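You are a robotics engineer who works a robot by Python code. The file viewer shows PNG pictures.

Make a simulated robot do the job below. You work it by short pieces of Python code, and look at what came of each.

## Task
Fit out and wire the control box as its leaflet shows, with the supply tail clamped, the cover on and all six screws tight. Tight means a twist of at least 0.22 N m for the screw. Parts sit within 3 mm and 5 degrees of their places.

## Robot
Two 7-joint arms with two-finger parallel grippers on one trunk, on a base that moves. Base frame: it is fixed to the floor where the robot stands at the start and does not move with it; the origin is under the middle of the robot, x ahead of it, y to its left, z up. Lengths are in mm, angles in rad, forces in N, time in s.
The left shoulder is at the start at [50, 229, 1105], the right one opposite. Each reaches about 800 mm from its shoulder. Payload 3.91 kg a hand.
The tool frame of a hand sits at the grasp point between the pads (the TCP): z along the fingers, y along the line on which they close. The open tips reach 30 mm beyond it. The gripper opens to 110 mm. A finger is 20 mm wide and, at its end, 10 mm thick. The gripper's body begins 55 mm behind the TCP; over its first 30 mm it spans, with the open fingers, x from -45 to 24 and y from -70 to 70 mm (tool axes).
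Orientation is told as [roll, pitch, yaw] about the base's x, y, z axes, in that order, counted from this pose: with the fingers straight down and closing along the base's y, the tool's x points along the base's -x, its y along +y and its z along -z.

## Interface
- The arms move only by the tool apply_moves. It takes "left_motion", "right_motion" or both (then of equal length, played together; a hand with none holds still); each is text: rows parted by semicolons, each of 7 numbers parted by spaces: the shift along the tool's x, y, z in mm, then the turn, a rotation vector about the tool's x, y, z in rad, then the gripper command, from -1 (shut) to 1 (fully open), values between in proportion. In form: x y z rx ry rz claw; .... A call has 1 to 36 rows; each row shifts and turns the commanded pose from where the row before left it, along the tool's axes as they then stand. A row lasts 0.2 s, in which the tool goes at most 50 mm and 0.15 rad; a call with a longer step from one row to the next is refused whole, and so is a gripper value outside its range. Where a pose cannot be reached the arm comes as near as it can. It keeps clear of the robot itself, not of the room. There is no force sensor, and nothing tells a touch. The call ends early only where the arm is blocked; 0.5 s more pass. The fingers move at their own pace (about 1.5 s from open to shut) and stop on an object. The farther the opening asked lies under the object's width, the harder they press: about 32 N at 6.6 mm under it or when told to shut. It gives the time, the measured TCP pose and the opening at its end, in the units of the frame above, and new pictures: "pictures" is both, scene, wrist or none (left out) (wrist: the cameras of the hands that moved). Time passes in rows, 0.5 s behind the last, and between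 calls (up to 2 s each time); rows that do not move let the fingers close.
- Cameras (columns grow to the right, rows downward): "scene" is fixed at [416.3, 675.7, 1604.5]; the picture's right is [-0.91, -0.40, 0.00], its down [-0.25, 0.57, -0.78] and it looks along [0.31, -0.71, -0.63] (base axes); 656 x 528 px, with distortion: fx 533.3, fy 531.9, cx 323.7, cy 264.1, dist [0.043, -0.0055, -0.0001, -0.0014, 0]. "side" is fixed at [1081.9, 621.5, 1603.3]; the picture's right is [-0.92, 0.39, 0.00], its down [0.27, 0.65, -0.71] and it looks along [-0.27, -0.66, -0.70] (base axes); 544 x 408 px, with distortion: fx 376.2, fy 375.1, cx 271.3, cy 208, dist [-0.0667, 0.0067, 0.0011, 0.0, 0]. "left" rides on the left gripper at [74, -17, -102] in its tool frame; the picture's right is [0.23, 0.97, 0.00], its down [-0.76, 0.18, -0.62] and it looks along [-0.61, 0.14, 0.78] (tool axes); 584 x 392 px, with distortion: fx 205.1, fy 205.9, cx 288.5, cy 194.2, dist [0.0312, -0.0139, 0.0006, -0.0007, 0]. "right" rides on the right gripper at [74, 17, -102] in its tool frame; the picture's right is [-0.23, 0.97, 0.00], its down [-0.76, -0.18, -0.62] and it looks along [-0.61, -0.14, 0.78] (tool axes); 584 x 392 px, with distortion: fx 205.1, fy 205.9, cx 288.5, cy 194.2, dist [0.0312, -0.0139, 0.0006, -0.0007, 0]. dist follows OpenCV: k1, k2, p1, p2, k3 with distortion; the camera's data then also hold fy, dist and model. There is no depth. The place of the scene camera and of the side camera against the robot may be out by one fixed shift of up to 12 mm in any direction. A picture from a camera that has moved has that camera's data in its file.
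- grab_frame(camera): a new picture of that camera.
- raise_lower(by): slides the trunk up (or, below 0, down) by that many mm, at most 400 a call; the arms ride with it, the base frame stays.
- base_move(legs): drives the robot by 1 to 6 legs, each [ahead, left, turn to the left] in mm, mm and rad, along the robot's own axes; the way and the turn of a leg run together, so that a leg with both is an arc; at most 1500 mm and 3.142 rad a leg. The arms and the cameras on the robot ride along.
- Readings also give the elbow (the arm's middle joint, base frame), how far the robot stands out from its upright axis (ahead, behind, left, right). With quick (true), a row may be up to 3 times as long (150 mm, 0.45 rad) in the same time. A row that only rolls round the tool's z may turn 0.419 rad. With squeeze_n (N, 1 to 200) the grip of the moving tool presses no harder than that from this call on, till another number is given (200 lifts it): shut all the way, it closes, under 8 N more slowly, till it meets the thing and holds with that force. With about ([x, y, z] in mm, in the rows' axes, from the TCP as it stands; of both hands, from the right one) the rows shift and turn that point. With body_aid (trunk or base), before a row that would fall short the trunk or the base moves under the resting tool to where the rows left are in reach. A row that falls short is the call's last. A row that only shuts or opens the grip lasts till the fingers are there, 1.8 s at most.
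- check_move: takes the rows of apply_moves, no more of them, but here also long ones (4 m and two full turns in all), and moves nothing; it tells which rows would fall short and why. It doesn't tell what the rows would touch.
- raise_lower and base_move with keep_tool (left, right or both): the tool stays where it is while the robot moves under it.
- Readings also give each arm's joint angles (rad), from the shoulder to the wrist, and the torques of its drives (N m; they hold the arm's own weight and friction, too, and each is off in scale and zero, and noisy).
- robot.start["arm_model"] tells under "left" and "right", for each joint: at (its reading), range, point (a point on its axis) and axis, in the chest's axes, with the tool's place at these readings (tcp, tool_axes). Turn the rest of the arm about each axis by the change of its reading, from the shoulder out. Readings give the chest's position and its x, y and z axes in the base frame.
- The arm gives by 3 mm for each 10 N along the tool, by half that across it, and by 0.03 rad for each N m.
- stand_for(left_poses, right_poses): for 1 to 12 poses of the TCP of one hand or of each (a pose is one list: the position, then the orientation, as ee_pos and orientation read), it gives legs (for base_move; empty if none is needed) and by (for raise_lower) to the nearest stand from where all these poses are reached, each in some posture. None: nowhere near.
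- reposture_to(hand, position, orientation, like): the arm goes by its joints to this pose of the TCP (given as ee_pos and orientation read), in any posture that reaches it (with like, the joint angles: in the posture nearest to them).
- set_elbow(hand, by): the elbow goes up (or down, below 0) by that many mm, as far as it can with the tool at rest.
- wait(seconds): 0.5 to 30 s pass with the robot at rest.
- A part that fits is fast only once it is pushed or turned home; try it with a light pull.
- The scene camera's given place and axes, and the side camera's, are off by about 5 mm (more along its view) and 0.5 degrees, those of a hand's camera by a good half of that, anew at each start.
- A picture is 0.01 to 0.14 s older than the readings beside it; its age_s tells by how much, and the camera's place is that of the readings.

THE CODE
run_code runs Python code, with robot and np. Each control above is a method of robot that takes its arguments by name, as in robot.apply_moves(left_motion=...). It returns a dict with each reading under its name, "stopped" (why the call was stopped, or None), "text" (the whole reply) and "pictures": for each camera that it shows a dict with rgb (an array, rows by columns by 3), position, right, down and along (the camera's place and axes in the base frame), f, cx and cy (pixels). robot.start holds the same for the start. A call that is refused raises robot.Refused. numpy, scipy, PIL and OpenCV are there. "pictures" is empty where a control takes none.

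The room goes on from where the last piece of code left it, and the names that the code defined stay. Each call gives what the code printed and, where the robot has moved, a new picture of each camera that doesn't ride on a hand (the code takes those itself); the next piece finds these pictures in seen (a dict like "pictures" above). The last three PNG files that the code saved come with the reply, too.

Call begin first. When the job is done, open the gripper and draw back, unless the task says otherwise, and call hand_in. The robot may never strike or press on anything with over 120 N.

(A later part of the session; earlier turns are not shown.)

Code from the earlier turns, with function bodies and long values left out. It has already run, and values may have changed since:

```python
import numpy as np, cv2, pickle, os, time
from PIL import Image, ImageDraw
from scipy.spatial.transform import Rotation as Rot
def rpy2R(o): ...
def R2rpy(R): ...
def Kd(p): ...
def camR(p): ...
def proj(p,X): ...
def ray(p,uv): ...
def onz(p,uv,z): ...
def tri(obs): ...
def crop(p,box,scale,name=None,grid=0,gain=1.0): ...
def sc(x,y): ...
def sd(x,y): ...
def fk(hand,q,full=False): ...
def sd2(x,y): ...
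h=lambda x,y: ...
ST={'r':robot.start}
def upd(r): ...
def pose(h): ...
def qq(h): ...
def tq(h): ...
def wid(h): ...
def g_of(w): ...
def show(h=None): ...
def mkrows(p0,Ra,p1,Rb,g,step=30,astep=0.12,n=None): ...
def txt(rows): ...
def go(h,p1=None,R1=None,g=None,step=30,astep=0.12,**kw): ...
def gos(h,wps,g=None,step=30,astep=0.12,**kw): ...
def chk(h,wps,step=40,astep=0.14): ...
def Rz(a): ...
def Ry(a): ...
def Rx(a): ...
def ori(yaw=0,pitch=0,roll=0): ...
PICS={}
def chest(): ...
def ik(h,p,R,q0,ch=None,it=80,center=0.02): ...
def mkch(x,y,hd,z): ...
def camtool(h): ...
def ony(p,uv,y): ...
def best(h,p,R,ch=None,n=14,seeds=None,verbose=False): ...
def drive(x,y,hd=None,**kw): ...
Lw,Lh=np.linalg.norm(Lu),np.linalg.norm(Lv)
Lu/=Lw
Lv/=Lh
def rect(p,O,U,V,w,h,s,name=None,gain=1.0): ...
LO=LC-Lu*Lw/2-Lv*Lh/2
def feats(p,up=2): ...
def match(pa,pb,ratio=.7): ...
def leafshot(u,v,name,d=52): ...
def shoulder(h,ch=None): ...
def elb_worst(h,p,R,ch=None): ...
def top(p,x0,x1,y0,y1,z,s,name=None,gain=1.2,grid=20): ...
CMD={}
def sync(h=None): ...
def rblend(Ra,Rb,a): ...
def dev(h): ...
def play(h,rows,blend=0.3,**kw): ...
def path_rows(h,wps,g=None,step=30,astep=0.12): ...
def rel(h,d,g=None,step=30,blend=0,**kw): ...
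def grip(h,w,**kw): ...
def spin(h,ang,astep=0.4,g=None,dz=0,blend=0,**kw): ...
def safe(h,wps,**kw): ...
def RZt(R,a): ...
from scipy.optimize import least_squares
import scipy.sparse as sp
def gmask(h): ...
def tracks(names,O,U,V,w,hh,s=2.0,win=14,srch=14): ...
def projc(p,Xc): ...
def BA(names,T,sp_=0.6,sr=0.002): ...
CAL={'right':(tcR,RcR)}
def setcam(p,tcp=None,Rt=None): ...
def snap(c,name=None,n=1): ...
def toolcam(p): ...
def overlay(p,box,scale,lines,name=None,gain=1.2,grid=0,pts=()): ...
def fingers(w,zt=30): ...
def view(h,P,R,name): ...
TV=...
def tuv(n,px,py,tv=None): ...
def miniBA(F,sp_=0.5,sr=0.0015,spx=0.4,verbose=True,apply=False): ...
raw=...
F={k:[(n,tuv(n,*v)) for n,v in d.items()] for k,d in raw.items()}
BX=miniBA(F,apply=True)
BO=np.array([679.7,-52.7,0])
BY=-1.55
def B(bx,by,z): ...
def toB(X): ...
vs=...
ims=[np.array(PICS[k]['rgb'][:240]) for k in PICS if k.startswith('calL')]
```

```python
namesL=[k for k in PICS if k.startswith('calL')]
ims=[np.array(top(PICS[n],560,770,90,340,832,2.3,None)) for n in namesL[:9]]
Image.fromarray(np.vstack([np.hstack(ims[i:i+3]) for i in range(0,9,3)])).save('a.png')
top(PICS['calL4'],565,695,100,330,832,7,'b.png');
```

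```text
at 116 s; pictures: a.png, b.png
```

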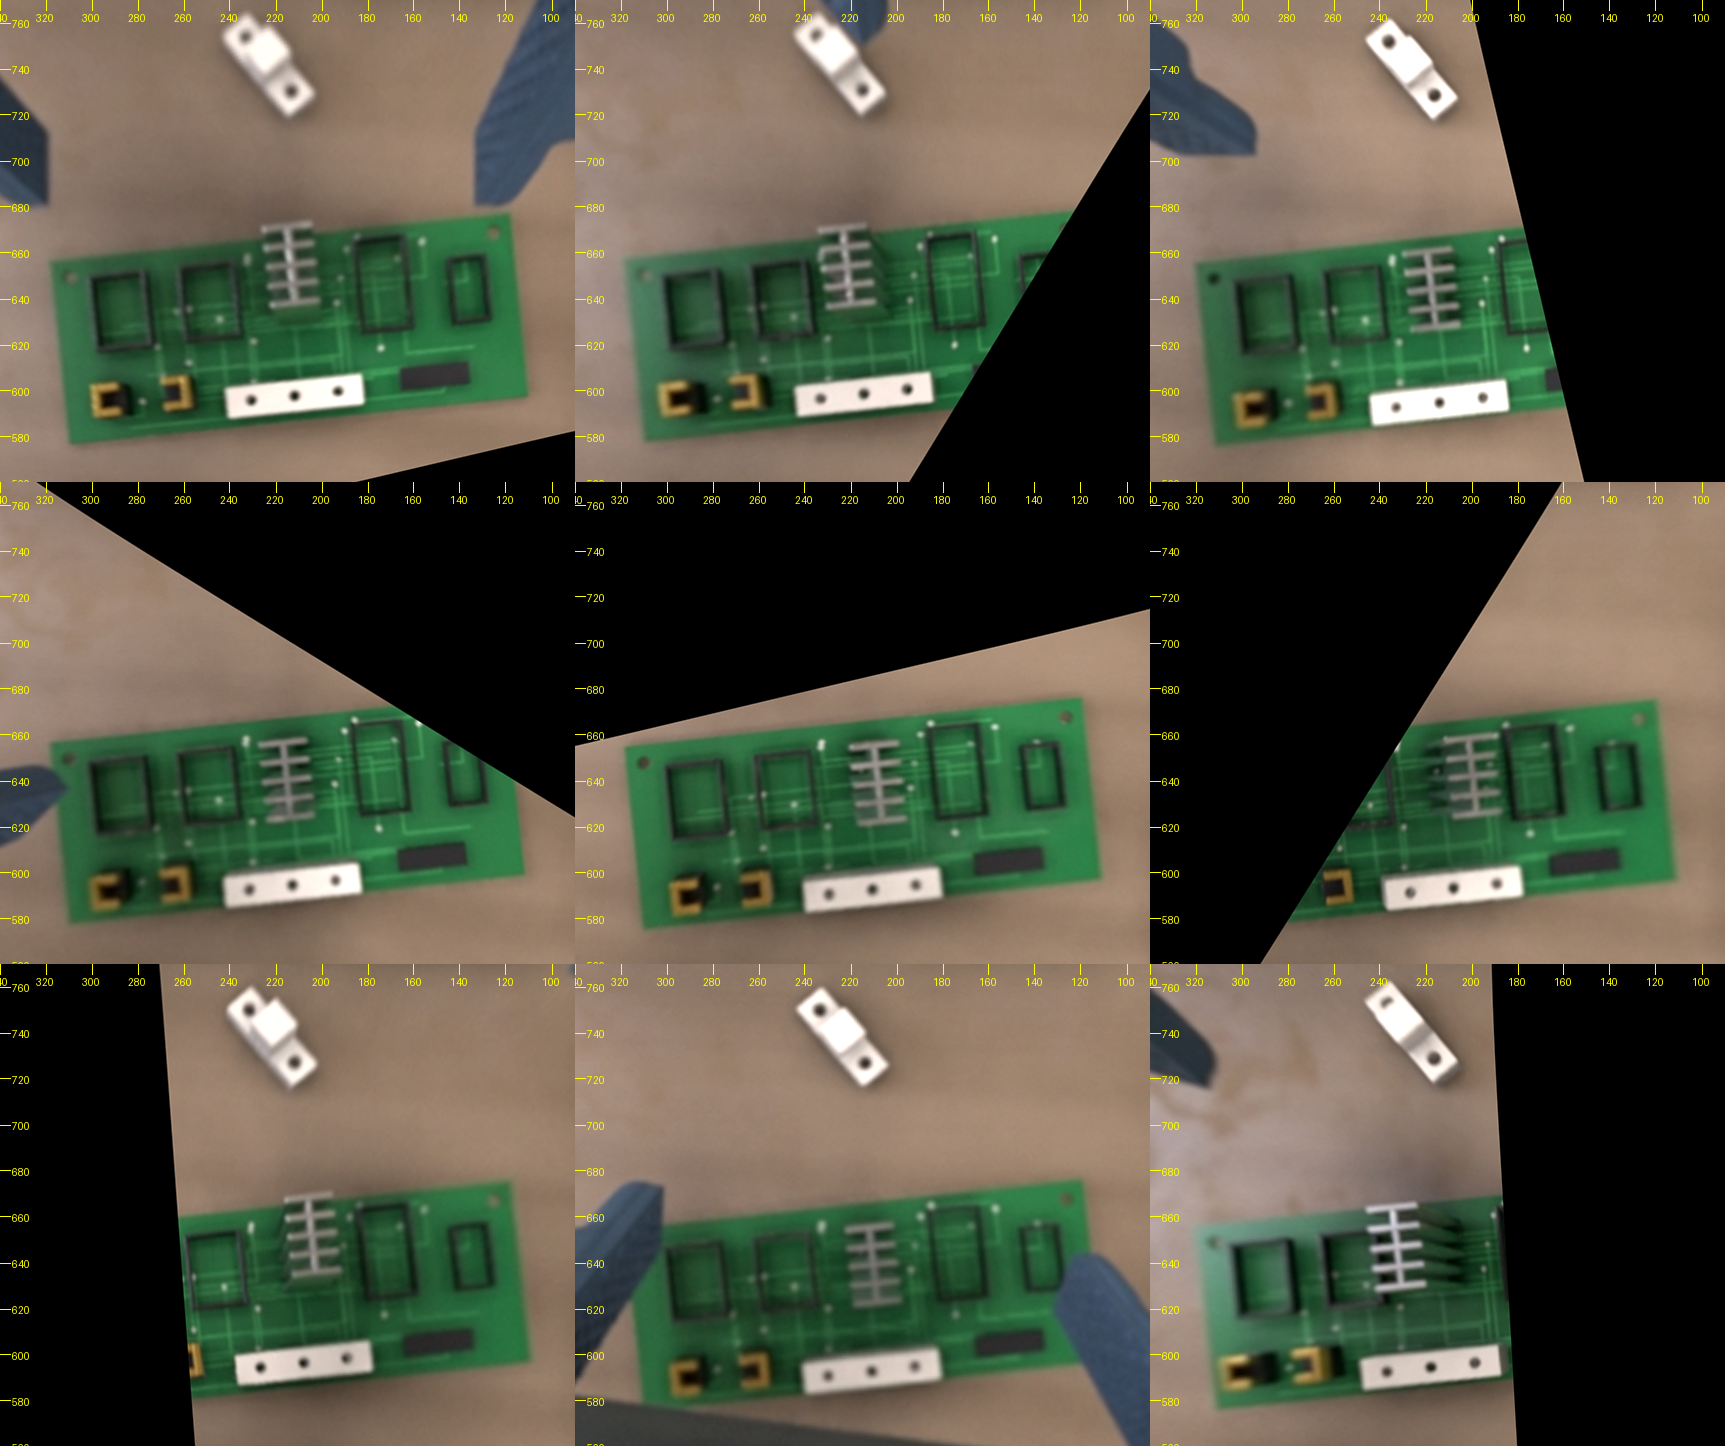

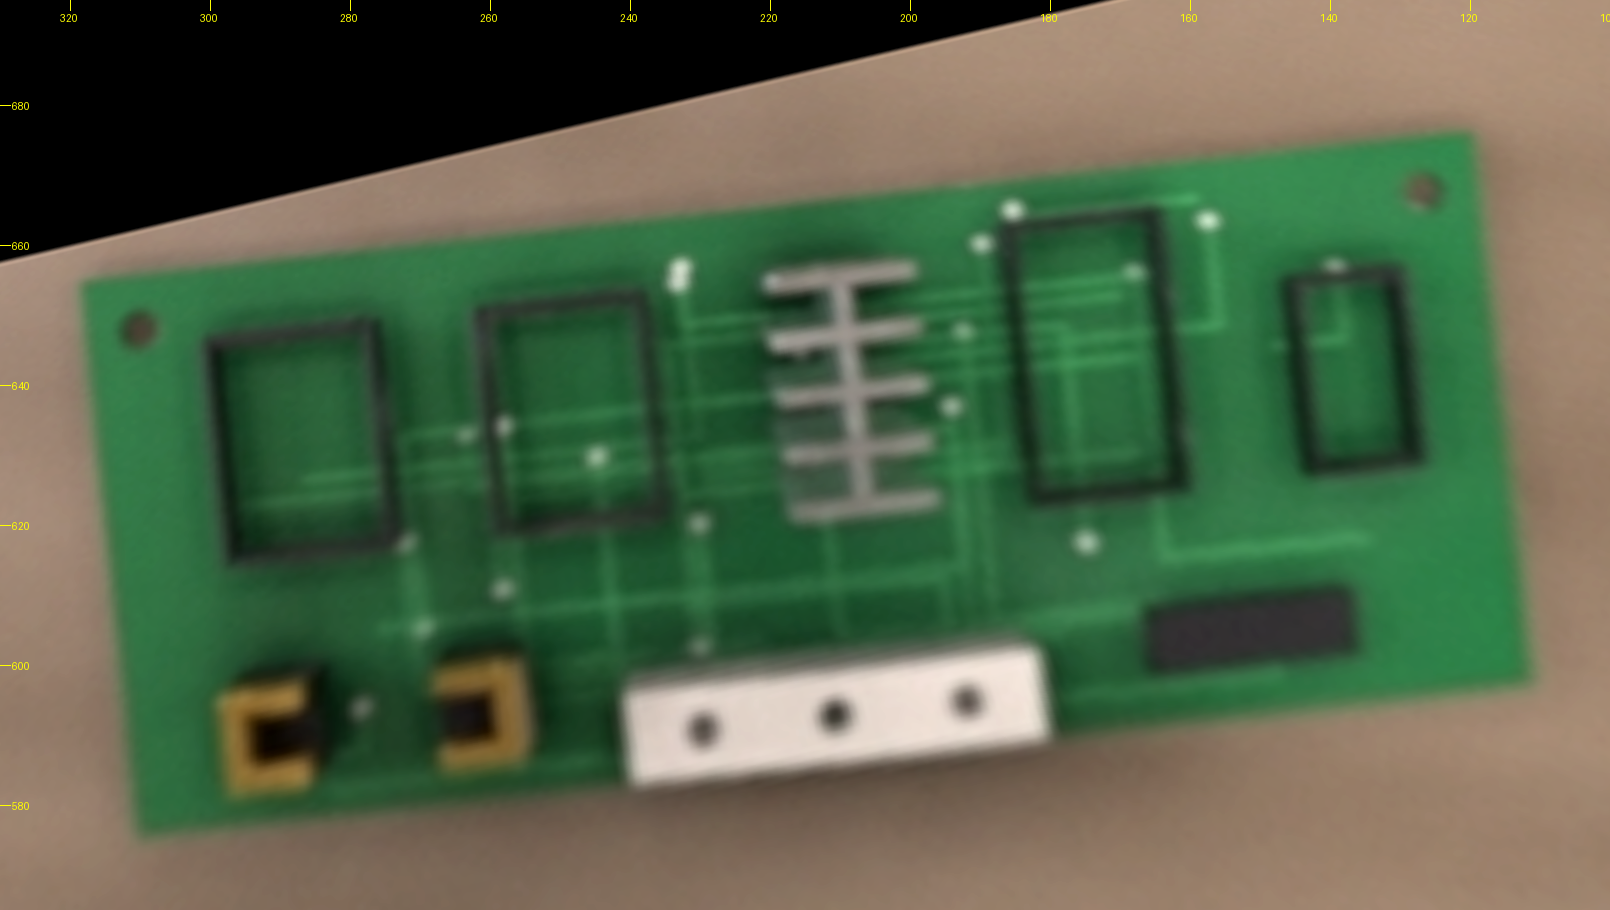

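```python
def blob(p,X,r,sign=-1,srch=4,s=8,ch=None,full=False):
    """centre of a round blob of radius r near X (on the plane z=X[2]); returns pixel"""
    X=np.array(X,float); W=srch+3*r+1
    uv=proj(p,X)[0]
    if not(6<uv[0]<578 and 6<uv[1]<386) or ((X-p['position'])@p['along'])<10: return None
    im=rect(p,[X[0]+W,X[1]+W,X[2]],[0,-1,0],[-1,0,0],2*W,2*W,s).astype(np.float32)
    g=im.mean(2) if ch is None else im@np.array(ch,np.float32)
    sg=r*s/1.414; d=sign*(cv2.GaussianBlur(g,(0,0),sg*.8)-cv2.GaussianBlur(g,(0,0),sg*1.28))
    c=int(W*s); k=int(srch*s); sub=d[c-k:c+k+1,c-k:c+k+1]; b,a=np.unravel_index(sub.argmax(),sub.shape)
    if a in(0,2*k) or b in(0,2*k): return None
    da=.5*(sub[b,a-1]-sub[b,a+1])/(sub[b,a-1]-2*sub[b,a]+sub[b,a+1]); db=.5*(sub[b-1,a]-sub[b+1,a])/(sub[b-1,a]-2*sub[b,a]+sub[b+1,a])
    Y=np.array([X[0]+W-(c-k+b+db+.5)/s,X[1]+W-(c-k+a+da+.5)/s,X[2]])
    return (proj(p,Y)[0],Y,sub.max()) if full else proj(p,Y)[0]
def vis(p,X):
    u,v=proj(p,X)[0]
    return 0<u<583 and 0<v<391 and gmask(p['cam'])[int(v),int(u)]>0
FL={'h1':([594,230,842],2,-1,None),'h2':([596,211,842],2,-1,None),'h3':([598,193,842],2,-1,None),
'cL':([650,310,832],2.5,-1,[-1,1,0]),'cR':([669,126,832],2.5,-1,[-1,1,0]),
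'd1':([631,245,832],1.6,1,[1,0,1]),'d2':([619,175,832],1.6,1,[1,0,1]),'d3':([665,157,832],1.6,1,[1,0,1]),'d4':([638,194,832],1.6,1,[1,0,1]),'d5':([657,233,832],1.8,1,[1,0,1]),'d6':([621,230,832],1.6,1,[1,0,1]),'d7':([612,258,832],1.6,1,[1,0,1]),
'k1':([751,234,835],2.5,-1,None),'k2':([728,215,835],2.5,-1,None)}
T=[]
for k,(X,r,sg,ch) in FL.items():
    ob=[]
    for n in namesL:
        if not vis(PICS[n],X): continue
        o=blob(PICS[n],X,r,sg,4,ch=ch,full=True)
        if o is not None and o[2]>2: ob.append((n,o[0]))
    print(k,len(ob),end='; '); T.append((np.array(X,float),ob))
tcL,RcL,vv,XP=BA(namesL,T); print(tcL); print(np.c_[vv[:,:3],np.degrees(vv[:,3:]/200)].round(2))
for k,X in zip(FL,XP): print(k,X.round(2))
```

```text
h1 10; h2 10; h3 10; cL 6; cR 5; d1 8; d2 9; d3 7; d4 9; d5 9; d6 10; d7 8; k1 5; k2 6; obs 112 rms px 0.18597230137028295 dt [-0.9   0.28 -1.2 ] drot deg [0.206 0.097 0.264] sd [0.76 0.57 1.28 0.52 0.59 0.65]
view pos sd [0.25 0.27 0.5 ] rot sd [0.0004 0.0004 0.0009]
[  72.88751482  -16.77652567 -103.83695389]
[[-0.48 -0.28  0.09 -0.02  0.04  0.08]
 [ 0.12  0.53  1.06  0.05 -0.02  0.02]
 [-0.09 -0.21  0.22 -0.04 -0.01 -0.08]
 [ 0.22  0.07 -0.03  0.01 -0.01  0.01]
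 [-0.24  0.18  0.36  0.01  0.01  0.04]
 [ 0.52  0.28 -0.17  0.01 -0.05 -0.02]
 [-0.05 -0.36 -0.17 -0.02  0.02 -0.08]
 [ 0.04 -0.23 -1.01 -0.   -0.   -0.06]
 [ 0.08  0.07 -0.33 -0.    0.02  0.05]
 [-0.12 -0.05 -0.02 -0.02 -0.    0.03]]
h1 [594.7  229.57 845.16]
h2 [596.59 211.76 845.35]
h3 [598.43 194.02 845.16]
cL [648.19 308.72 835.24]
cR [667.32 127.41 834.98]
d1 [630.23 244.41 836.01]
d2 [617.93 175.49 836.07]
d3 [663.19 158.19 836.07]
d4 [637.17 194.53 835.81]
d5 [655.9  232.77 835.71]
d6 [620.79 229.99 836.06]
d7 [611.79 257.57 836.01]
k1 [747.7  233.15 839.31]
k2 [725.28 213.95 838.4 ]
at 116 s; pictures: none, as the robot has not moved
```

```python
def route(h,P,R):
    """waypoints to (P,R) with the wrist roll taken the way that stays in range"""
    p0,Ra=CMD[h]; P=np.array(P,float)
    z0,z1=Ra[:,2],R[:,2]; ax=np.cross(z0,z1); an=np.arctan2(np.linalg.norm(ax),z0@z1)
    sw=ax/np.linalg.norm(ax)*an if an>1e-6 else np.zeros(3)
    Rs=Rot.from_rotvec(sw).as_matrix()@Ra; M=Rs.T@R; tw=np.arctan2(M[1,0],M[0,0])
    sg=1 if h=='right' else -1
    q=qq(h).copy(); j7=q[6]; q[6]=0; Rz7=Rz(np.degrees(-sg*j7))
    q1,e,m,el=ik(h,P,Rs@Rz7,q,center=0.0); j=j7+q1[6]
    c=[t for t in (tw,tw+2*np.pi,tw-2*np.pi) if abs(j+sg*t)<2.93]
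    tw=min(c,key=abs) if c else min((tw,tw+2*np.pi,tw-2*np.pi),key=lambda t:abs(j+sg*t))
    n=int(np.ceil(abs(tw)/1.5)) or 1
    return [(p0+(P-p0)*i/n,Rot.from_rotvec(sw*i/n).as_matrix()@Ra@Rz(np.degrees(tw*i/n))) for i in range(1,n+1)]
def mv(h,P,R,**kw):
    if h=='right':
        e=elb_worst(h,P,R)
        if e[1]<-655: print('elbow risk',e); return
    return safe(h,route(h,P,R),**kw)
def view(h,P,R,name):
    if mv(h,P,R) is None: return
    show(h); return snap(h,name)
CAL['left']=(tcL,RcL)
for n in namesL: setcam(PICS[n])
view('right',[640,-250,970],ori(0,0),'s6')
mv('right',[780,-330,1050],ori(0,0))
for i,(P,R) in enumerate([([690,100,960],ori(0,0)),([680,-30,960],ori(0,0)),([640,-150,960],ori(0,0)),([610,-100,960],ori(180,0)),([620,60,960],ori(180,0)),([690,-30,960],ori(90,0)),([640,-100,960],ori(270,0)),([620,0,1020],Rx(-20)@ori(180,0))]): view('left',P,R,'bL%d'%i)
mv('left',[600,260,1020],ori(90))
for i,(P,R) in enumerate([([660,80,960],ori(0,0)),([620,70,950],ori(-90,0)),([620,70,950],Rx(15)@ori(-180,0)),([600,-20,960],Rx(15)@ori(-250,0))]): view('right',P,R,'bR%d'%i)
```

```text
right [640.1, -250.4, 970.9] [0.001, 0.0, 0.009] w 109.4 q [1.37, 1.04, -1.48, 2.29, -1.7, 1.58, -1.42] elb [668.1, -549.9, 1160.3]
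left [689.6, 100.9, 960.2] [0.0, -0.002, 0.004] w 110.0 q [1.58, 0.31, -1.71, 1.25, -1.51, 1.44, -2.69] elb [411.1, 208.9, 1184.6]
left [680.3, -30.9, 960.9] [0.0, 0.0, 0.006] w 110.0 q [1.59, 0.11, -1.7, 1.35, -1.53, 1.45, -2.38] elb [449.8, 159.5, 1184.9]
left [637.8, -148.9, 959.4] [0.0, 0.0, -0.003] w 110.0 q [1.58, -0.1, -1.7, 1.46, -1.54, 1.45, -2.08] elb [476.2, 103.9, 1185.5]
left [609.5, -102.4, 960.3] [0.0, 0.0, 3.14] w 110.0 q [1.63, 0.08, -1.76, 1.66, -1.53, 1.39, 1.08] elb [456.9, 151.3, 1203.0]
left [618.4, 59.9, 960.1] [0.002, 0.0, 3.14] w 110.0 q [1.63, 0.44, -1.78, 1.66, -1.53, 1.39, 0.71] elb [381.5, 238.2, 1201.8]
left [690.6, -30.0, 959.3] [0.008, 0.001, 1.571] w 110.0 q [1.58, 0.08, -1.71, 1.29, -1.52, 1.44, -0.85] elb [456.1, 148.5, 1186.8]
left [640.3, -100.7, 960.2] [0.0, -0.001, -1.569] w 110.0 q [1.67, 0.02, -1.81, 1.52, -1.46, 1.34, 2.56] elb [463.5, 136.4, 1214.5]
left [618.9, 1.4, 1019.7] [0.348, 0.0, 3.14] w 110.0 q [1.57, 0.47, -1.54, 1.66, -1.3, 1.38, 0.67] elb [376.4, 243.5, 1189.1]
right [662.5, 80.9, 962.5] [-0.006, 0.001, -0.005] w 109.4 q [1.44, -0.09, -1.49, 1.0, -1.72, 1.58, -1.57] elb [642.5, -218.5, 1151.7]
right [620.4, 71.4, 949.7] [0.001, 0.0, -1.569] w 109.4 q [1.37, -0.05, -1.46, 1.2, -1.8, 1.61, 0.15] elb [648.6, -227.4, 1130.9]
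right [620.3, 70.4, 948.6] [-0.262, 0.004, 3.139] w 109.4 q [1.19, 0.09, -1.28, 1.45, -2.04, 1.51, 1.76] elb [653.4, -275.3, 1086.0]
right [599.7, -20.7, 959.5] [-0.093, -0.252, 1.934] w 109.4 q [0.95, 0.26, -1.03, 1.88, -2.16, 1.78, 3.01] elb [650.3, -340.4, 1016.9]
at 163 s; pictures: scene, side
```

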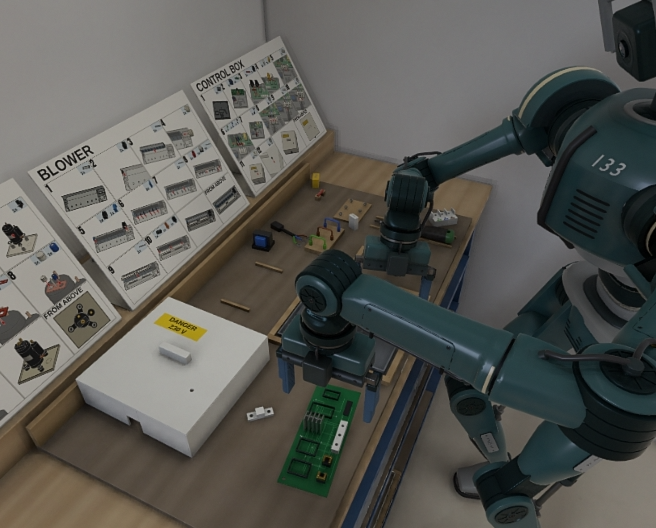

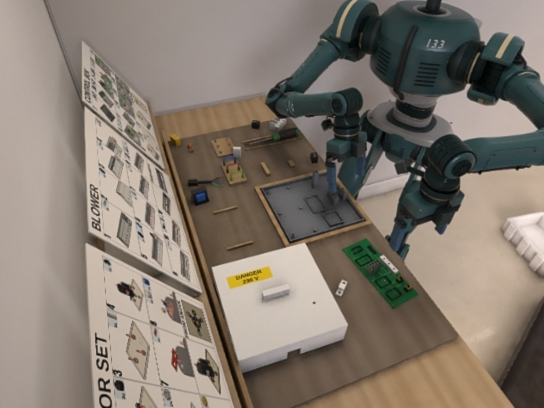

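```python
for k,X in zip(FL,XP): FL[k]=(X,)+FL[k][1:]
FB={'post':(BX['post'],2.8,-1,None),'clampL':(BX['clampL'],2.6,-1,None),'clampR':(BX['clampR'],2.6,-1,None)}
for k in ['so_far_mid','so_near_mid','so_near_R','so_near_L']: FB[k]=(BX[k],4.5,1,None)
allF={**FL,**FB}
namesB=[k for k in PICS if k[0]=='b' or k.startswith('calL') or k=='s6']
for n in ['b1','b2','b3','b4','b6','b7']:
    p=PICS[n]; p['tcp'],p['Rt']=(p['meas'][0]+p['cmd'][0])/2,rblend(p['meas'][1],p['cmd'][1],.5); setcam(p)
T2=[];keys2=[]
for k,(X,r,sg,ch) in allF.items():
    if k.startswith('so_'): continue
    ob=[]
    for n in namesB:
        p=PICS[n]
        if not vis(p,X): continue
        d=X-p['position']
        if -d[2]/np.linalg.norm(d)<0.68: continue
        o=blob(p,X,r,sg,4,ch=ch,full=True)
        if o is not None and o[2]>2: ob.append((n,o[0]))
    print(k,len(ob),end='; '); T2.append((np.array(X,float),ob)); keys2.append(k)
namesLeaf=[k for k in PICS if k.startswith('leaf') or k.startswith('calR') or k=='s0']
T1=tracks(namesLeaf,LO-Lu*300,Lu,Lv,Lw+300,Lh)[::3]
def BA2(names,T,sp_=0.6,sr=0.0015,spx=0.3):
    idx={n:i for i,n in enumerate(names)}; nv=len(names); npt=len(T)
    vi=np.array([idx[m] for X,ob in T for m,uv in ob]); pi=np.array([k for k,(X,ob) in enumerate(T) for _ in ob]); UV=np.array([uv for X,ob in T for m,uv in ob])
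    p0=PICS[names[0]]; ci=np.array([0 if PICS[n]['cam']=='right' else 1 for n in names])
    t0=np.array([CAL['right'][0],CAL['left'][0]]); Rc0=np.array([CAL['right'][1],CAL['left'][1]])
    TP=np.array([PICS[n]['tcp'] for n in names]); TR=np.array([PICS[n]['Rt'] for n in names])
    def f(x):
        c=x[:12].reshape(2,6); tc=(t0+c[:,:3])[ci]; Rc=(Rc0@Rot.from_rotvec(c[:,3:]/200).as_matrix())[ci]; v=x[12:12+6*nv].reshape(nv,6); X=x[12+6*nv:].reshape(npt,3)
        Rt=Rot.from_rotvec(v[:,3:]/200).as_matrix()@TR; Cp=TP+v[:,:3]+np.einsum('nij,nj->ni',Rt,tc); CR=Rt@Rc
        Xc=np.einsum('ni,nij->nj',X[pi]-Cp[vi],CR[vi])
        e=(projc(p0,Xc)-UV)/spx
        e=e/np.sqrt(np.sqrt(1+(e**2).sum(1)/4))[:,None]
        return np.r_[e.ravel(),(v/np.array([sp_]*3+[200*sr]*3)).ravel(),x[:12]/5]
    x=np.r_[np.zeros(12+6*nv),np.array([X for X,_ in T]).ravel()]
    S=sp.lil_matrix((len(f(x)),len(x)),dtype=int); no=len(vi)
    for k in range(no):
        S[2*k:2*k+2,:12]=1; S[2*k:2*k+2,12+6*vi[k]:18+6*vi[k]]=1; S[2*k:2*k+2,12+6*nv+3*pi[k]:15+6*nv+3*pi[k]]=1
    for i in range(6*nv): S[2*no+i,12+i]=1
    S[2*no+6*nv:,:12]=1
    from scipy.optimize._numdiff import approx_derivative,group_columns
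    S=S.tocsr(); grp=group_columns(S)
    for it in range(15):
        J=approx_derivative(f,x,sparsity=(S,grp),abs_step=1e-4,method='2-point'); r=f(x)
        H=(J.T@J).toarray()+1e-6*np.eye(len(x)); x=x-np.linalg.solve(H,J.T@r)
    cov=np.linalg.inv(H)[:12,:12]; v=x[12:12+6*nv].reshape(nv,6); c=x[:12].reshape(2,6)
    print('obs',no,'rms',spx*np.sqrt((r[:2*no]**2).mean()),'\n',c.round(2),'\nsd',np.sqrt(np.diag(cov)).round(2))
    return t0+c[:,:3],Rc0@Rot.from_rotvec(c[:,3:]/200).as_matrix(),v,x[12+6*nv:].reshape(npt,3)
used=sorted({n for X,ob in T1+T2 for n,_ in ob})
tc2,Rc2,vv,XP2=BA2(used,T2+T1); print(tc2)
for n,v in zip(used,vv):
    if n in namesB: print(n,v[:3].round(2),np.degrees(v[3:]/200).round(2))
for k,X in zip(keys2,XP2): print(k,X.round(2))
```

```text
h1 12; h2 13; h3 14; cL 8; cR 16; d1 9; d2 16; d3 15; d4 14; d5 12; d6 13; d7 10; k1 5; k2 7; post 13; clampL 17; clampR 16; obs 1377 rms 0.2929061885300324 
 [[-0.28  0.11 -0.2   0.12 -0.17 -0.03]
 [-0.13 -0.55 -0.74  0.28  0.38  0.17]] 
sd [0.18 0.16 0.5  0.12 0.12 0.12 0.4  0.29 0.55 0.34 0.23 0.2 ]
[[  70.95660519   16.56893819 -101.09555005]
 [  72.75727093  -17.32919495 -104.57370029]]
b2 [ 0.52 -0.71  0.64] [-0.01 -0.01 -0.03]
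b3 [1.33 0.53 0.19] [ 0.03 -0.04 -0.03]
b4 [-0.92 -0.61  0.25] [-0.03  0.02 -0.  ]
b5 [-0.52  0.44  0.39] [0.03 0.04 0.  ]
b6 [-0.35 -0.8  -0.27] [-0.03  0.01  0.06]
b7 [ 1.02 -0.98 -0.05] [-0.02 -0.06 -0.09]
bL0 [ 0.41 -0.39 -0.2 ] [-0.03 -0.03  0.02]
bL1 [0.31 0.24 0.7 ] [0.04 0.01 0.03]
bL2 [-0.27  0.61  0.22] [ 0.03  0.01 -0.01]
bL3 [-0.    0.18 -0.03] [-0.01 -0.02 -0.04]
bL4 [-0.19 -0.02 -0.49] [ 0.    0.01 -0.07]
bL5 [-0.13  0.17 -0.12] [0.02 0.02 0.04]
bL6 [-0.64  0.88 -0.3 ] [0.03 0.03 0.02]
bL7 [ 0.01  0.63 -0.  ] [ 0.05 -0.   -0.01]
bR0 [-0.54 -0.21 -0.58] [-0.07  0.02 -0.04]
bR1 [ 0.48 -0.13 -0.17] [-0.   -0.01  0.05]
bR2 [ 0.65 -0.   -0.07] [ 0.01 -0.05 -0.01]
bR3 [ 0.25  0.12 -0.03] [ 0.   -0.01  0.01]
calL0 [-0.69 -0.13  0.13] [-0.01  0.03  0.06]
calL1 [-0.08  0.67  1.06] [0.04 0.01 0.01]
calL2 [-0.3  -0.06  0.3 ] [-0.01  0.   -0.06]
calL3 [0.07 0.1  0.07] [ 0.01 -0.    0.02]
calL4 [-0.4   0.23  0.3 ] [0.02 0.02 0.06]
calL5 [ 0.46  0.28 -0.29] [ 0.01 -0.02 -0.  ]
calL6 [-0.15 -0.41 -0.32] [-0.02  0.03 -0.07]
calL7 [ 0.11 -0.19 -0.98] [ 0.   -0.   -0.01]
calL8 [-0.2   0.06 -0.36] [-0.    0.03  0.02]
calL9 [-0.2   0.04  0.07] [-0.01  0.    0.03]
s6 [-0.01 -0.51 -0.05] [-0.01  0.02  0.03]
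h1 [594.37 229.76 844.62]
h2 [596.27 211.85 844.71]
h3 [598.13 194.01 844.53]
cL [648.08 309.34 834.9 ]
cR [667.55 126.91 833.98]
d1 [630.1  244.71 835.37]
d2 [617.76 175.31 835.03]
d3 [663.4  157.9  834.96]
d4 [637.13 194.51 835.02]
d5 [655.99 232.97 835.1 ]
d6 [620.61 230.19 835.42]
d7 [611.52 257.95 835.24]
k1 [748.37 233.46 838.47]
k2 [725.74 214.09 837.51]
post [ 632.89 -122.12  897.45]
clampL [610.3  -36.42 860.64]
clampR [609.42 -66.44 860.65]
at 163 s; pictures: none, as the robot has not moved
```

```python
CAL={'right':(tc2[0],Rc2[0]),'left':(tc2[1],Rc2[1])}
for n,v in zip(used,vv):
    p=PICS[n]; p['tcp']=p['tcp']+v[:3]; p['Rt']=Rot.from_rotvec(v[3:]/200).as_matrix()@p['Rt']; p['fixed']=True
for n,p in PICS.items(): setcam(p)
P2=dict(zip(keys2,XP2))
def fitX(obs):
    return tri([(PICS[n],uv) for n,uv in obs])
# b1 is tied in through the shared features
import copy
Fx={k:v for k,v in F.items()}
BX=miniBA(Fx,sp_=0.15,sr=0.0004,verbose=False)
for k in ['so_far_mid','so_near_mid','so_near_R','so_near_L','post','clampL','clampR','tb_FL','tb_NR','tr_FL','tr_NR','rim_NL','rim_FR','pinL_tip','pinR_tip','postfoot']: print(k,BX[k].round(1),toB(BX[k]).round(1))
for n in ['bR1','bR2']: pass
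top(PICS['bR1'],565,695,100,330,835,7,'a.png');top(PICS['bR2'],565,695,100,330,835,7,'b.png'); top(PICS['s6'],530,700,-560,-170,845,4,'c.png');
```

```text
so_far_mid [775.2 -55.6 842.1] [ 9.560e+01 -4.000e-01  8.421e+02]
so_near_mid [711.3 -53.9 841.4] [ 3.160e+01 -4.000e-01  8.414e+02]
so_near_R [ 708.9 -146.   841.9] [ 31.7 -92.5 841.9]
so_near_L [713.5  37.9 841.4] [ 31.4  91.5 841.4]
post [ 633.1 -122.   897.4] [-44.7 -70.6 897.4]
clampL [610.4 -36.3 860.7] [-69.7  14.5 860.7]
clampR [609.5 -66.4 860.5] [-69.8 -15.6 860.5]
tb_FL [686.3 -20.9 840.9] [  5.8  32.  840.9]
tb_NR [645.5 -84.9 842. ] [-33.3 -33.1 842. ]
tr_FL [668.   40.7 843.6] [-14.3  93.1 843.6]
tr_NR [625.8  -5.4 843.9] [-55.1  45.8 843.9]
rim_NL [573.4  59.6 848.1] [-109.3  109.4  848.1]
rim_FR [ 786.2 -164.9  850.1] [ 109.5 -109.3  850.1]
pinL_tip [777.8  36.5 849.5] [ 95.6  91.9 849.5]
pinR_tip [ 772.6 -147.5  851.7] [ 95.4 -92.3 851.7]
postfoot [ 626.8 -116.2  835. ] [-51.2 -64.9 835. ]
at 163 s; pictures: a.png, b.png, c.png
```

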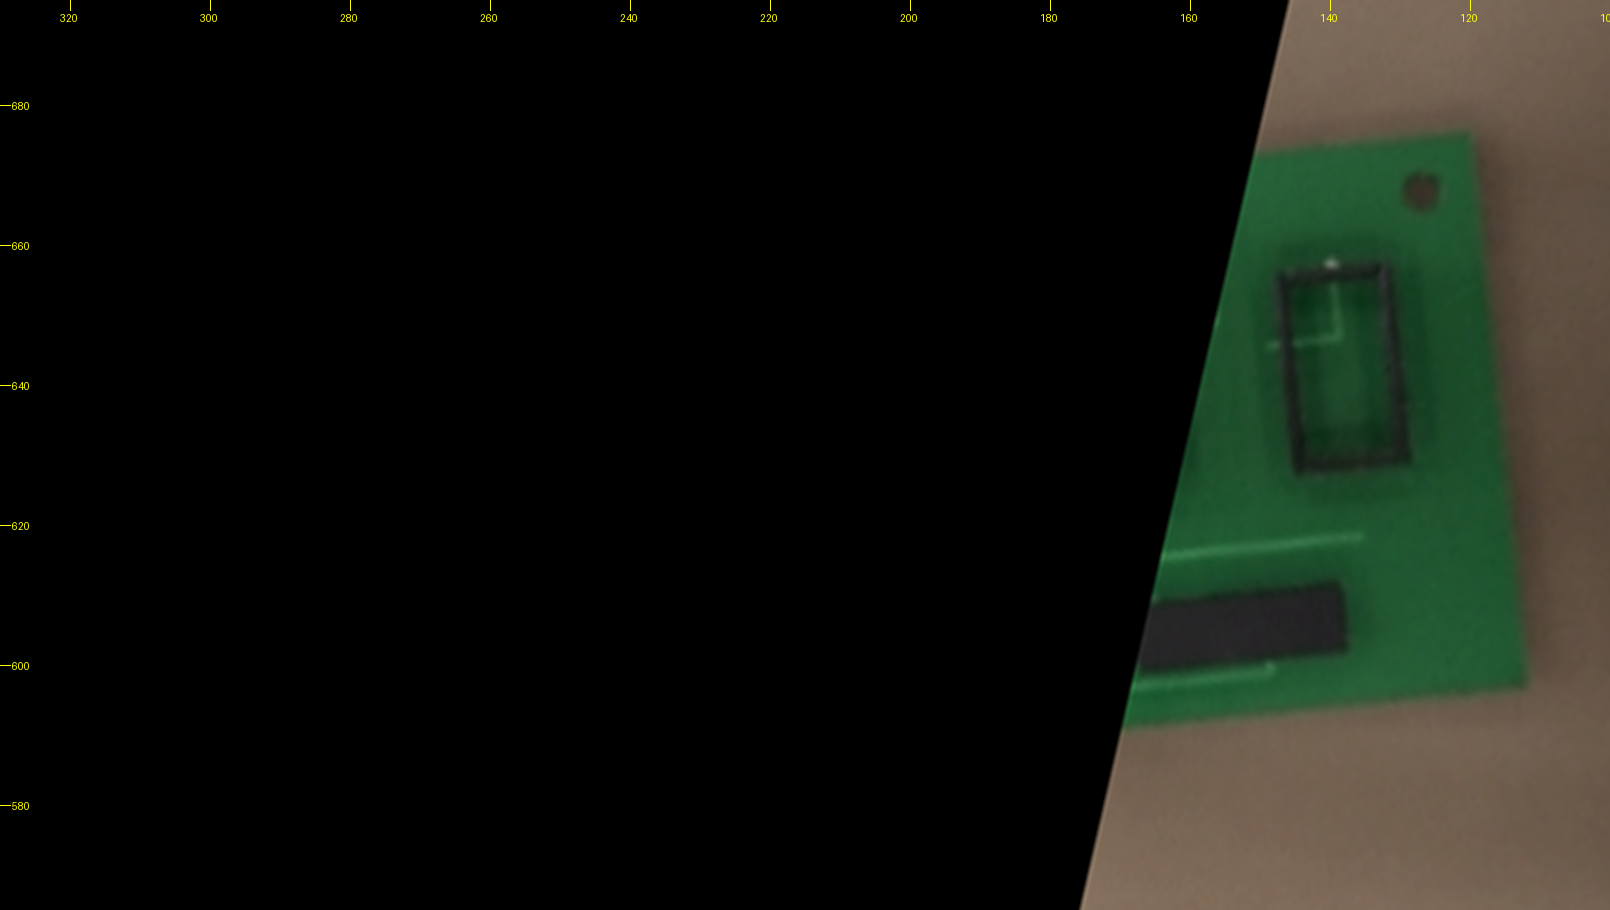

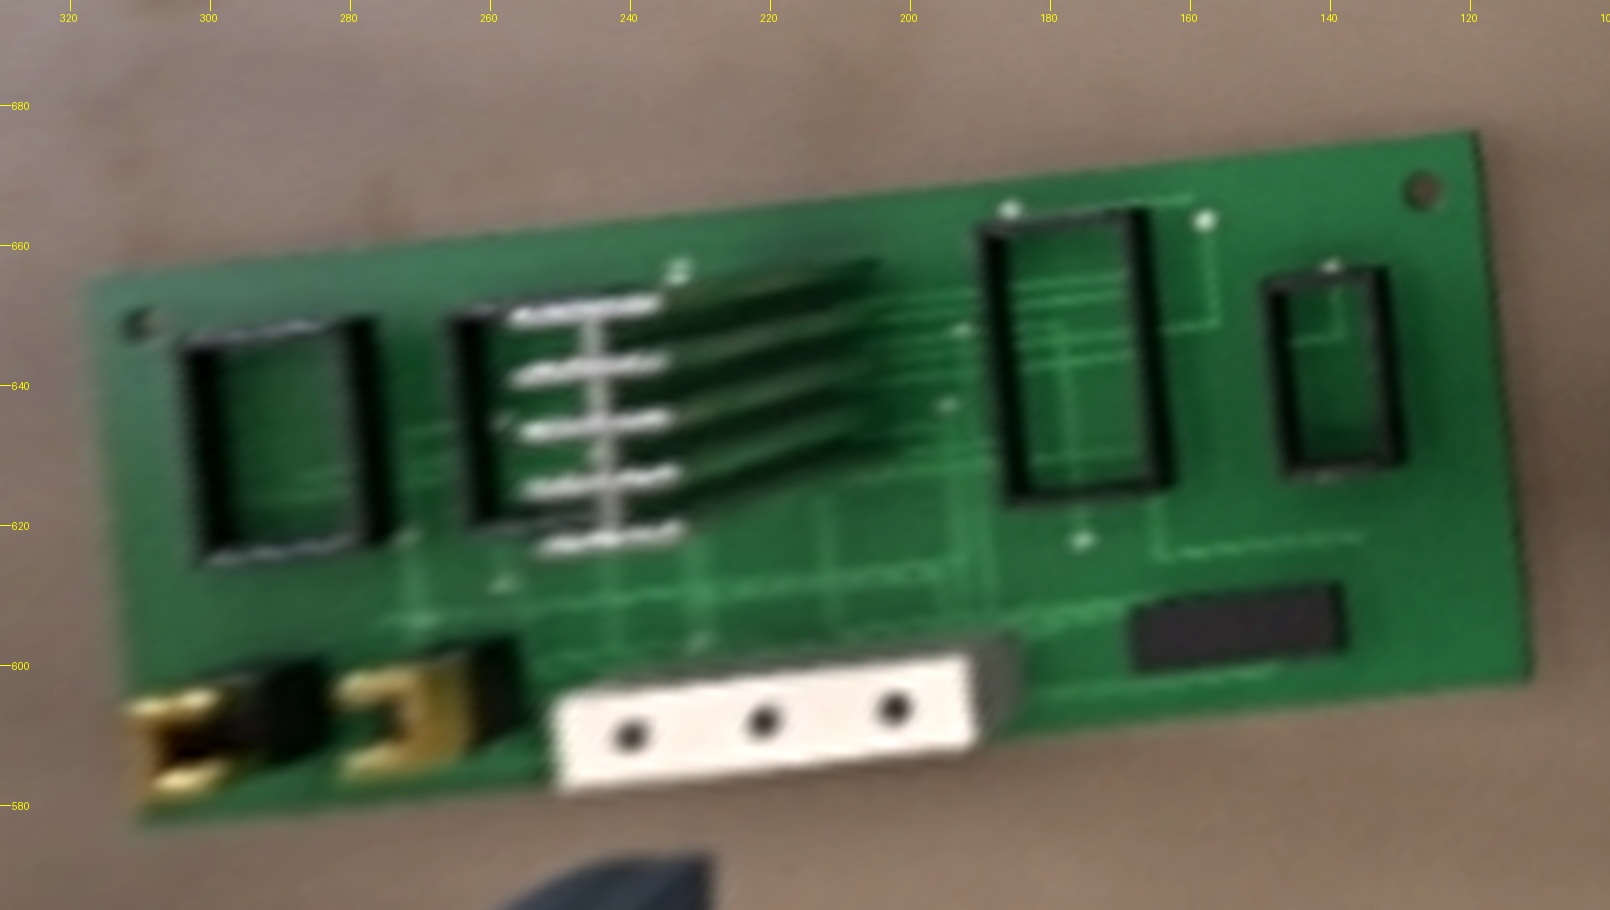

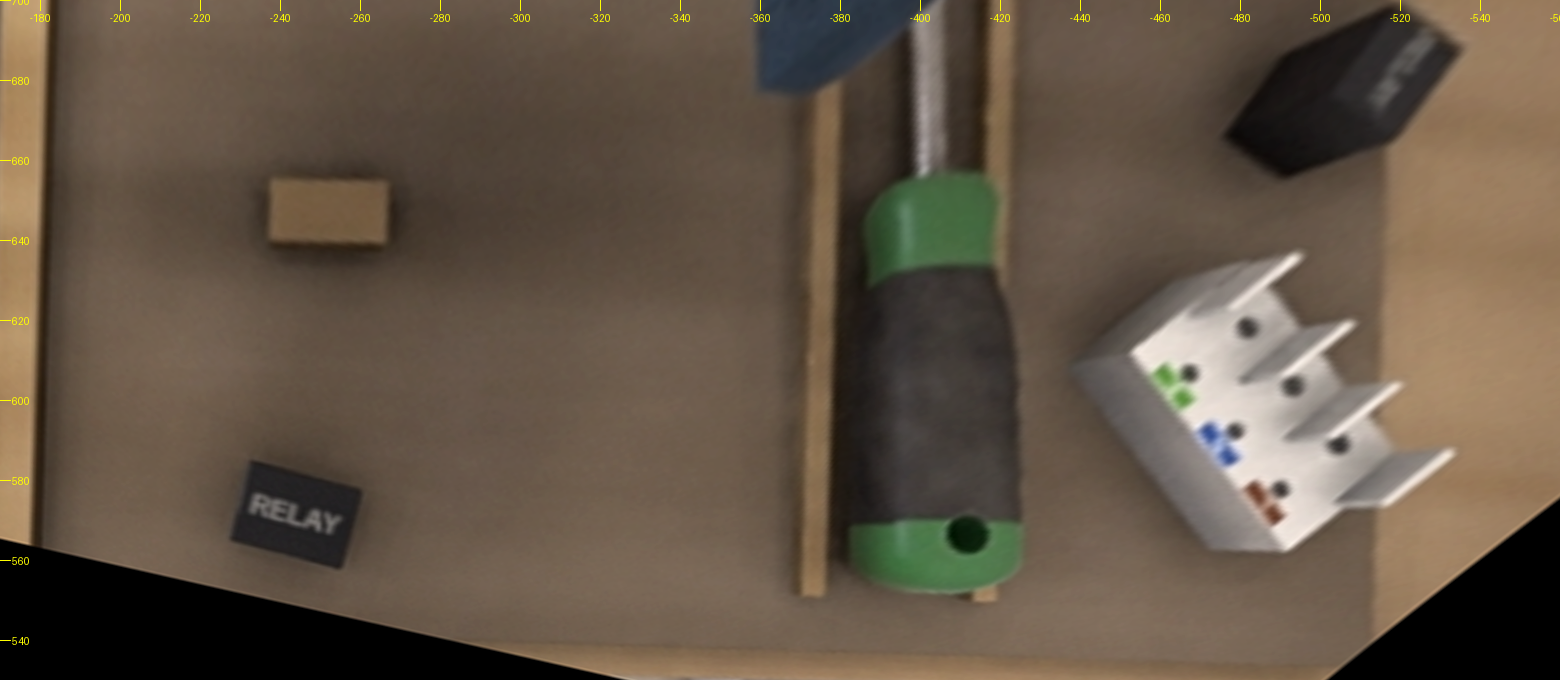

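```python
BO=np.array([679.85,-53.1,0]); BY=-1.55
_drive=drive
def drive(x,y,hd=None,**kw):
    r=_drive(x,y,hd,**kw); sync(); return r
def trunk(z):
    r=upd(robot.raise_lower(by=float(z-ST['r']['chest position'][2]))); sync(); return r
mv('right',[760,-180,1060],ori(-40)); mv('left',[520,230,1100],ori(60)); show()
r=drive(232,-215); r=drive(232,-215,50); show()
```

```text
left [521.1, 229.6, 1099.6] [-0.004, -0.004, 1.047] w 110.0 q [1.72, 0.96, -1.45, 1.76, -1.44, 1.79, -1.76] elb [237.5, 305.6, 1221.3]
right [759.2, -179.1, 1057.6] [-0.002, 0.005, -0.697] w 109.4 q [1.49, 0.75, -1.27, 1.7, -1.6, 1.82, -1.01] elb [697.8, -463.8, 1174.4]
t 171.5 base [242.1, -221.6, 0.487] chest [244.9, -224.4, 1189.5] out [546.0, 295.0, 537.0, 495.0]
left [316.0, 307.8, 1100.6] [-0.002, -0.002, 1.441] w 110.0 q [1.72, 0.96, -1.45, 1.76, -1.44, 1.79, -1.76] elb [26.2, 271.2, 1218.9]
right [693.8, 22.2, 1057.6] [-0.002, 0.005, -0.307] w 109.4 q [1.49, 0.75, -1.27, 1.7, -1.6, 1.82, -1.01] elb [748.9, -265.2, 1175.8]
t 174.1 base [233.7, -219.2, 0.883] chest [234.1, -215.9, 1189.9] out [546.0, 295.0, 537.0, 495.0]
at 174 s; pictures: scene, side
```

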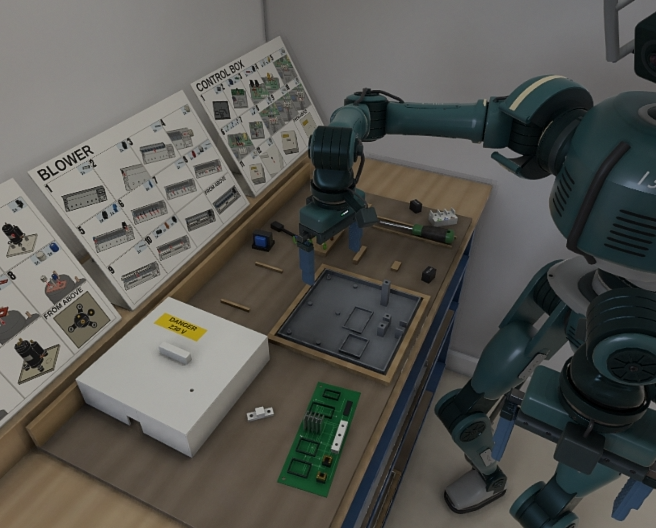

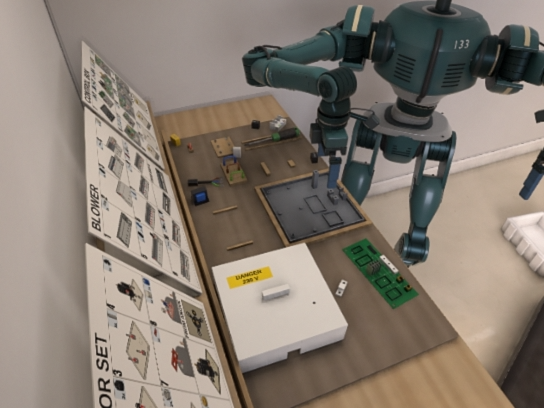

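```python
LM={'post':(P2['post'],2.8),'clampL':(P2['clampL'],2.6),'clampR':(P2['clampR'],2.6)}
def lmcheck(p,L=None):
    out={}
    for k,(X,r) in (L or LM).items():
        if not vis(p,X): continue
        o=blob(p,X,r,-1,4,full=True)
        if o is not None: out[k]=(o[1]-X)[:2].round(2)
    return out
p=view('right',[660,-60,960],ori(0),'c1'); print(lmcheck(p))
p=view('right',[650,-100,960],ori(-90),'c2'); print(lmcheck(p))
view('right',[950,-230,945],ori(-90),'t1')
view('right',[950,-160,945],ori(-90),'t2')
view('right',[965,-200,940],ori(0),'t3')
for n,f in zip(['t1','t2','t3'],'abc'): top(PICS[n],920,1030,-260,-150,870,8,f+'.png',1.6,10)
```

```text
right [660.1, -59.7, 960.5] [0.003, 0.0, -0.002] w 109.4 q [1.26, 1.0, -1.34, 2.08, -1.73, 1.62, -1.21] elb [748.9, -347.5, 1138.1]
{'post': array([ 0.28, -0.24]), 'clampL': array([-0.15, -0.29]), 'clampR': array([-0.07, -0.36])}
right [649.8, -98.6, 960.5] [-0.002, 0.002, -1.576] w 109.4 q [1.17, 1.12, -1.27, 2.22, -1.74, 1.62, 0.38] elb [743.0, -384.6, 1138.6]
{'post': array([ 0.79, -0.26]), 'clampL': array([ 0.75, -0.31]), 'clampR': array([ 0.75, -0.34])}
right [950.6, -228.8, 946.0] [-0.004, 0.002, -1.57] w 109.4 q [1.15, 1.29, -1.16, 1.24, -1.68, 1.53, -0.76] elb [729.7, -430.6, 1149.3]
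right [950.8, -157.6, 946.4] [-0.002, 0.0, -1.572] w 109.4 q [1.25, 1.1, -1.23, 1.13, -1.72, 1.56, -0.68] elb [742.9, -377.6, 1143.8]
right [964.8, -200.8, 940.0] [0.002, -0.001, 0.0] w 109.4 q [1.23, 1.18, -1.24, 1.11, -1.69, 1.52, -2.35] elb [741.8, -399.5, 1147.0]
at 185 s; pictures: scene, side, a.png, b.png, c.png
```

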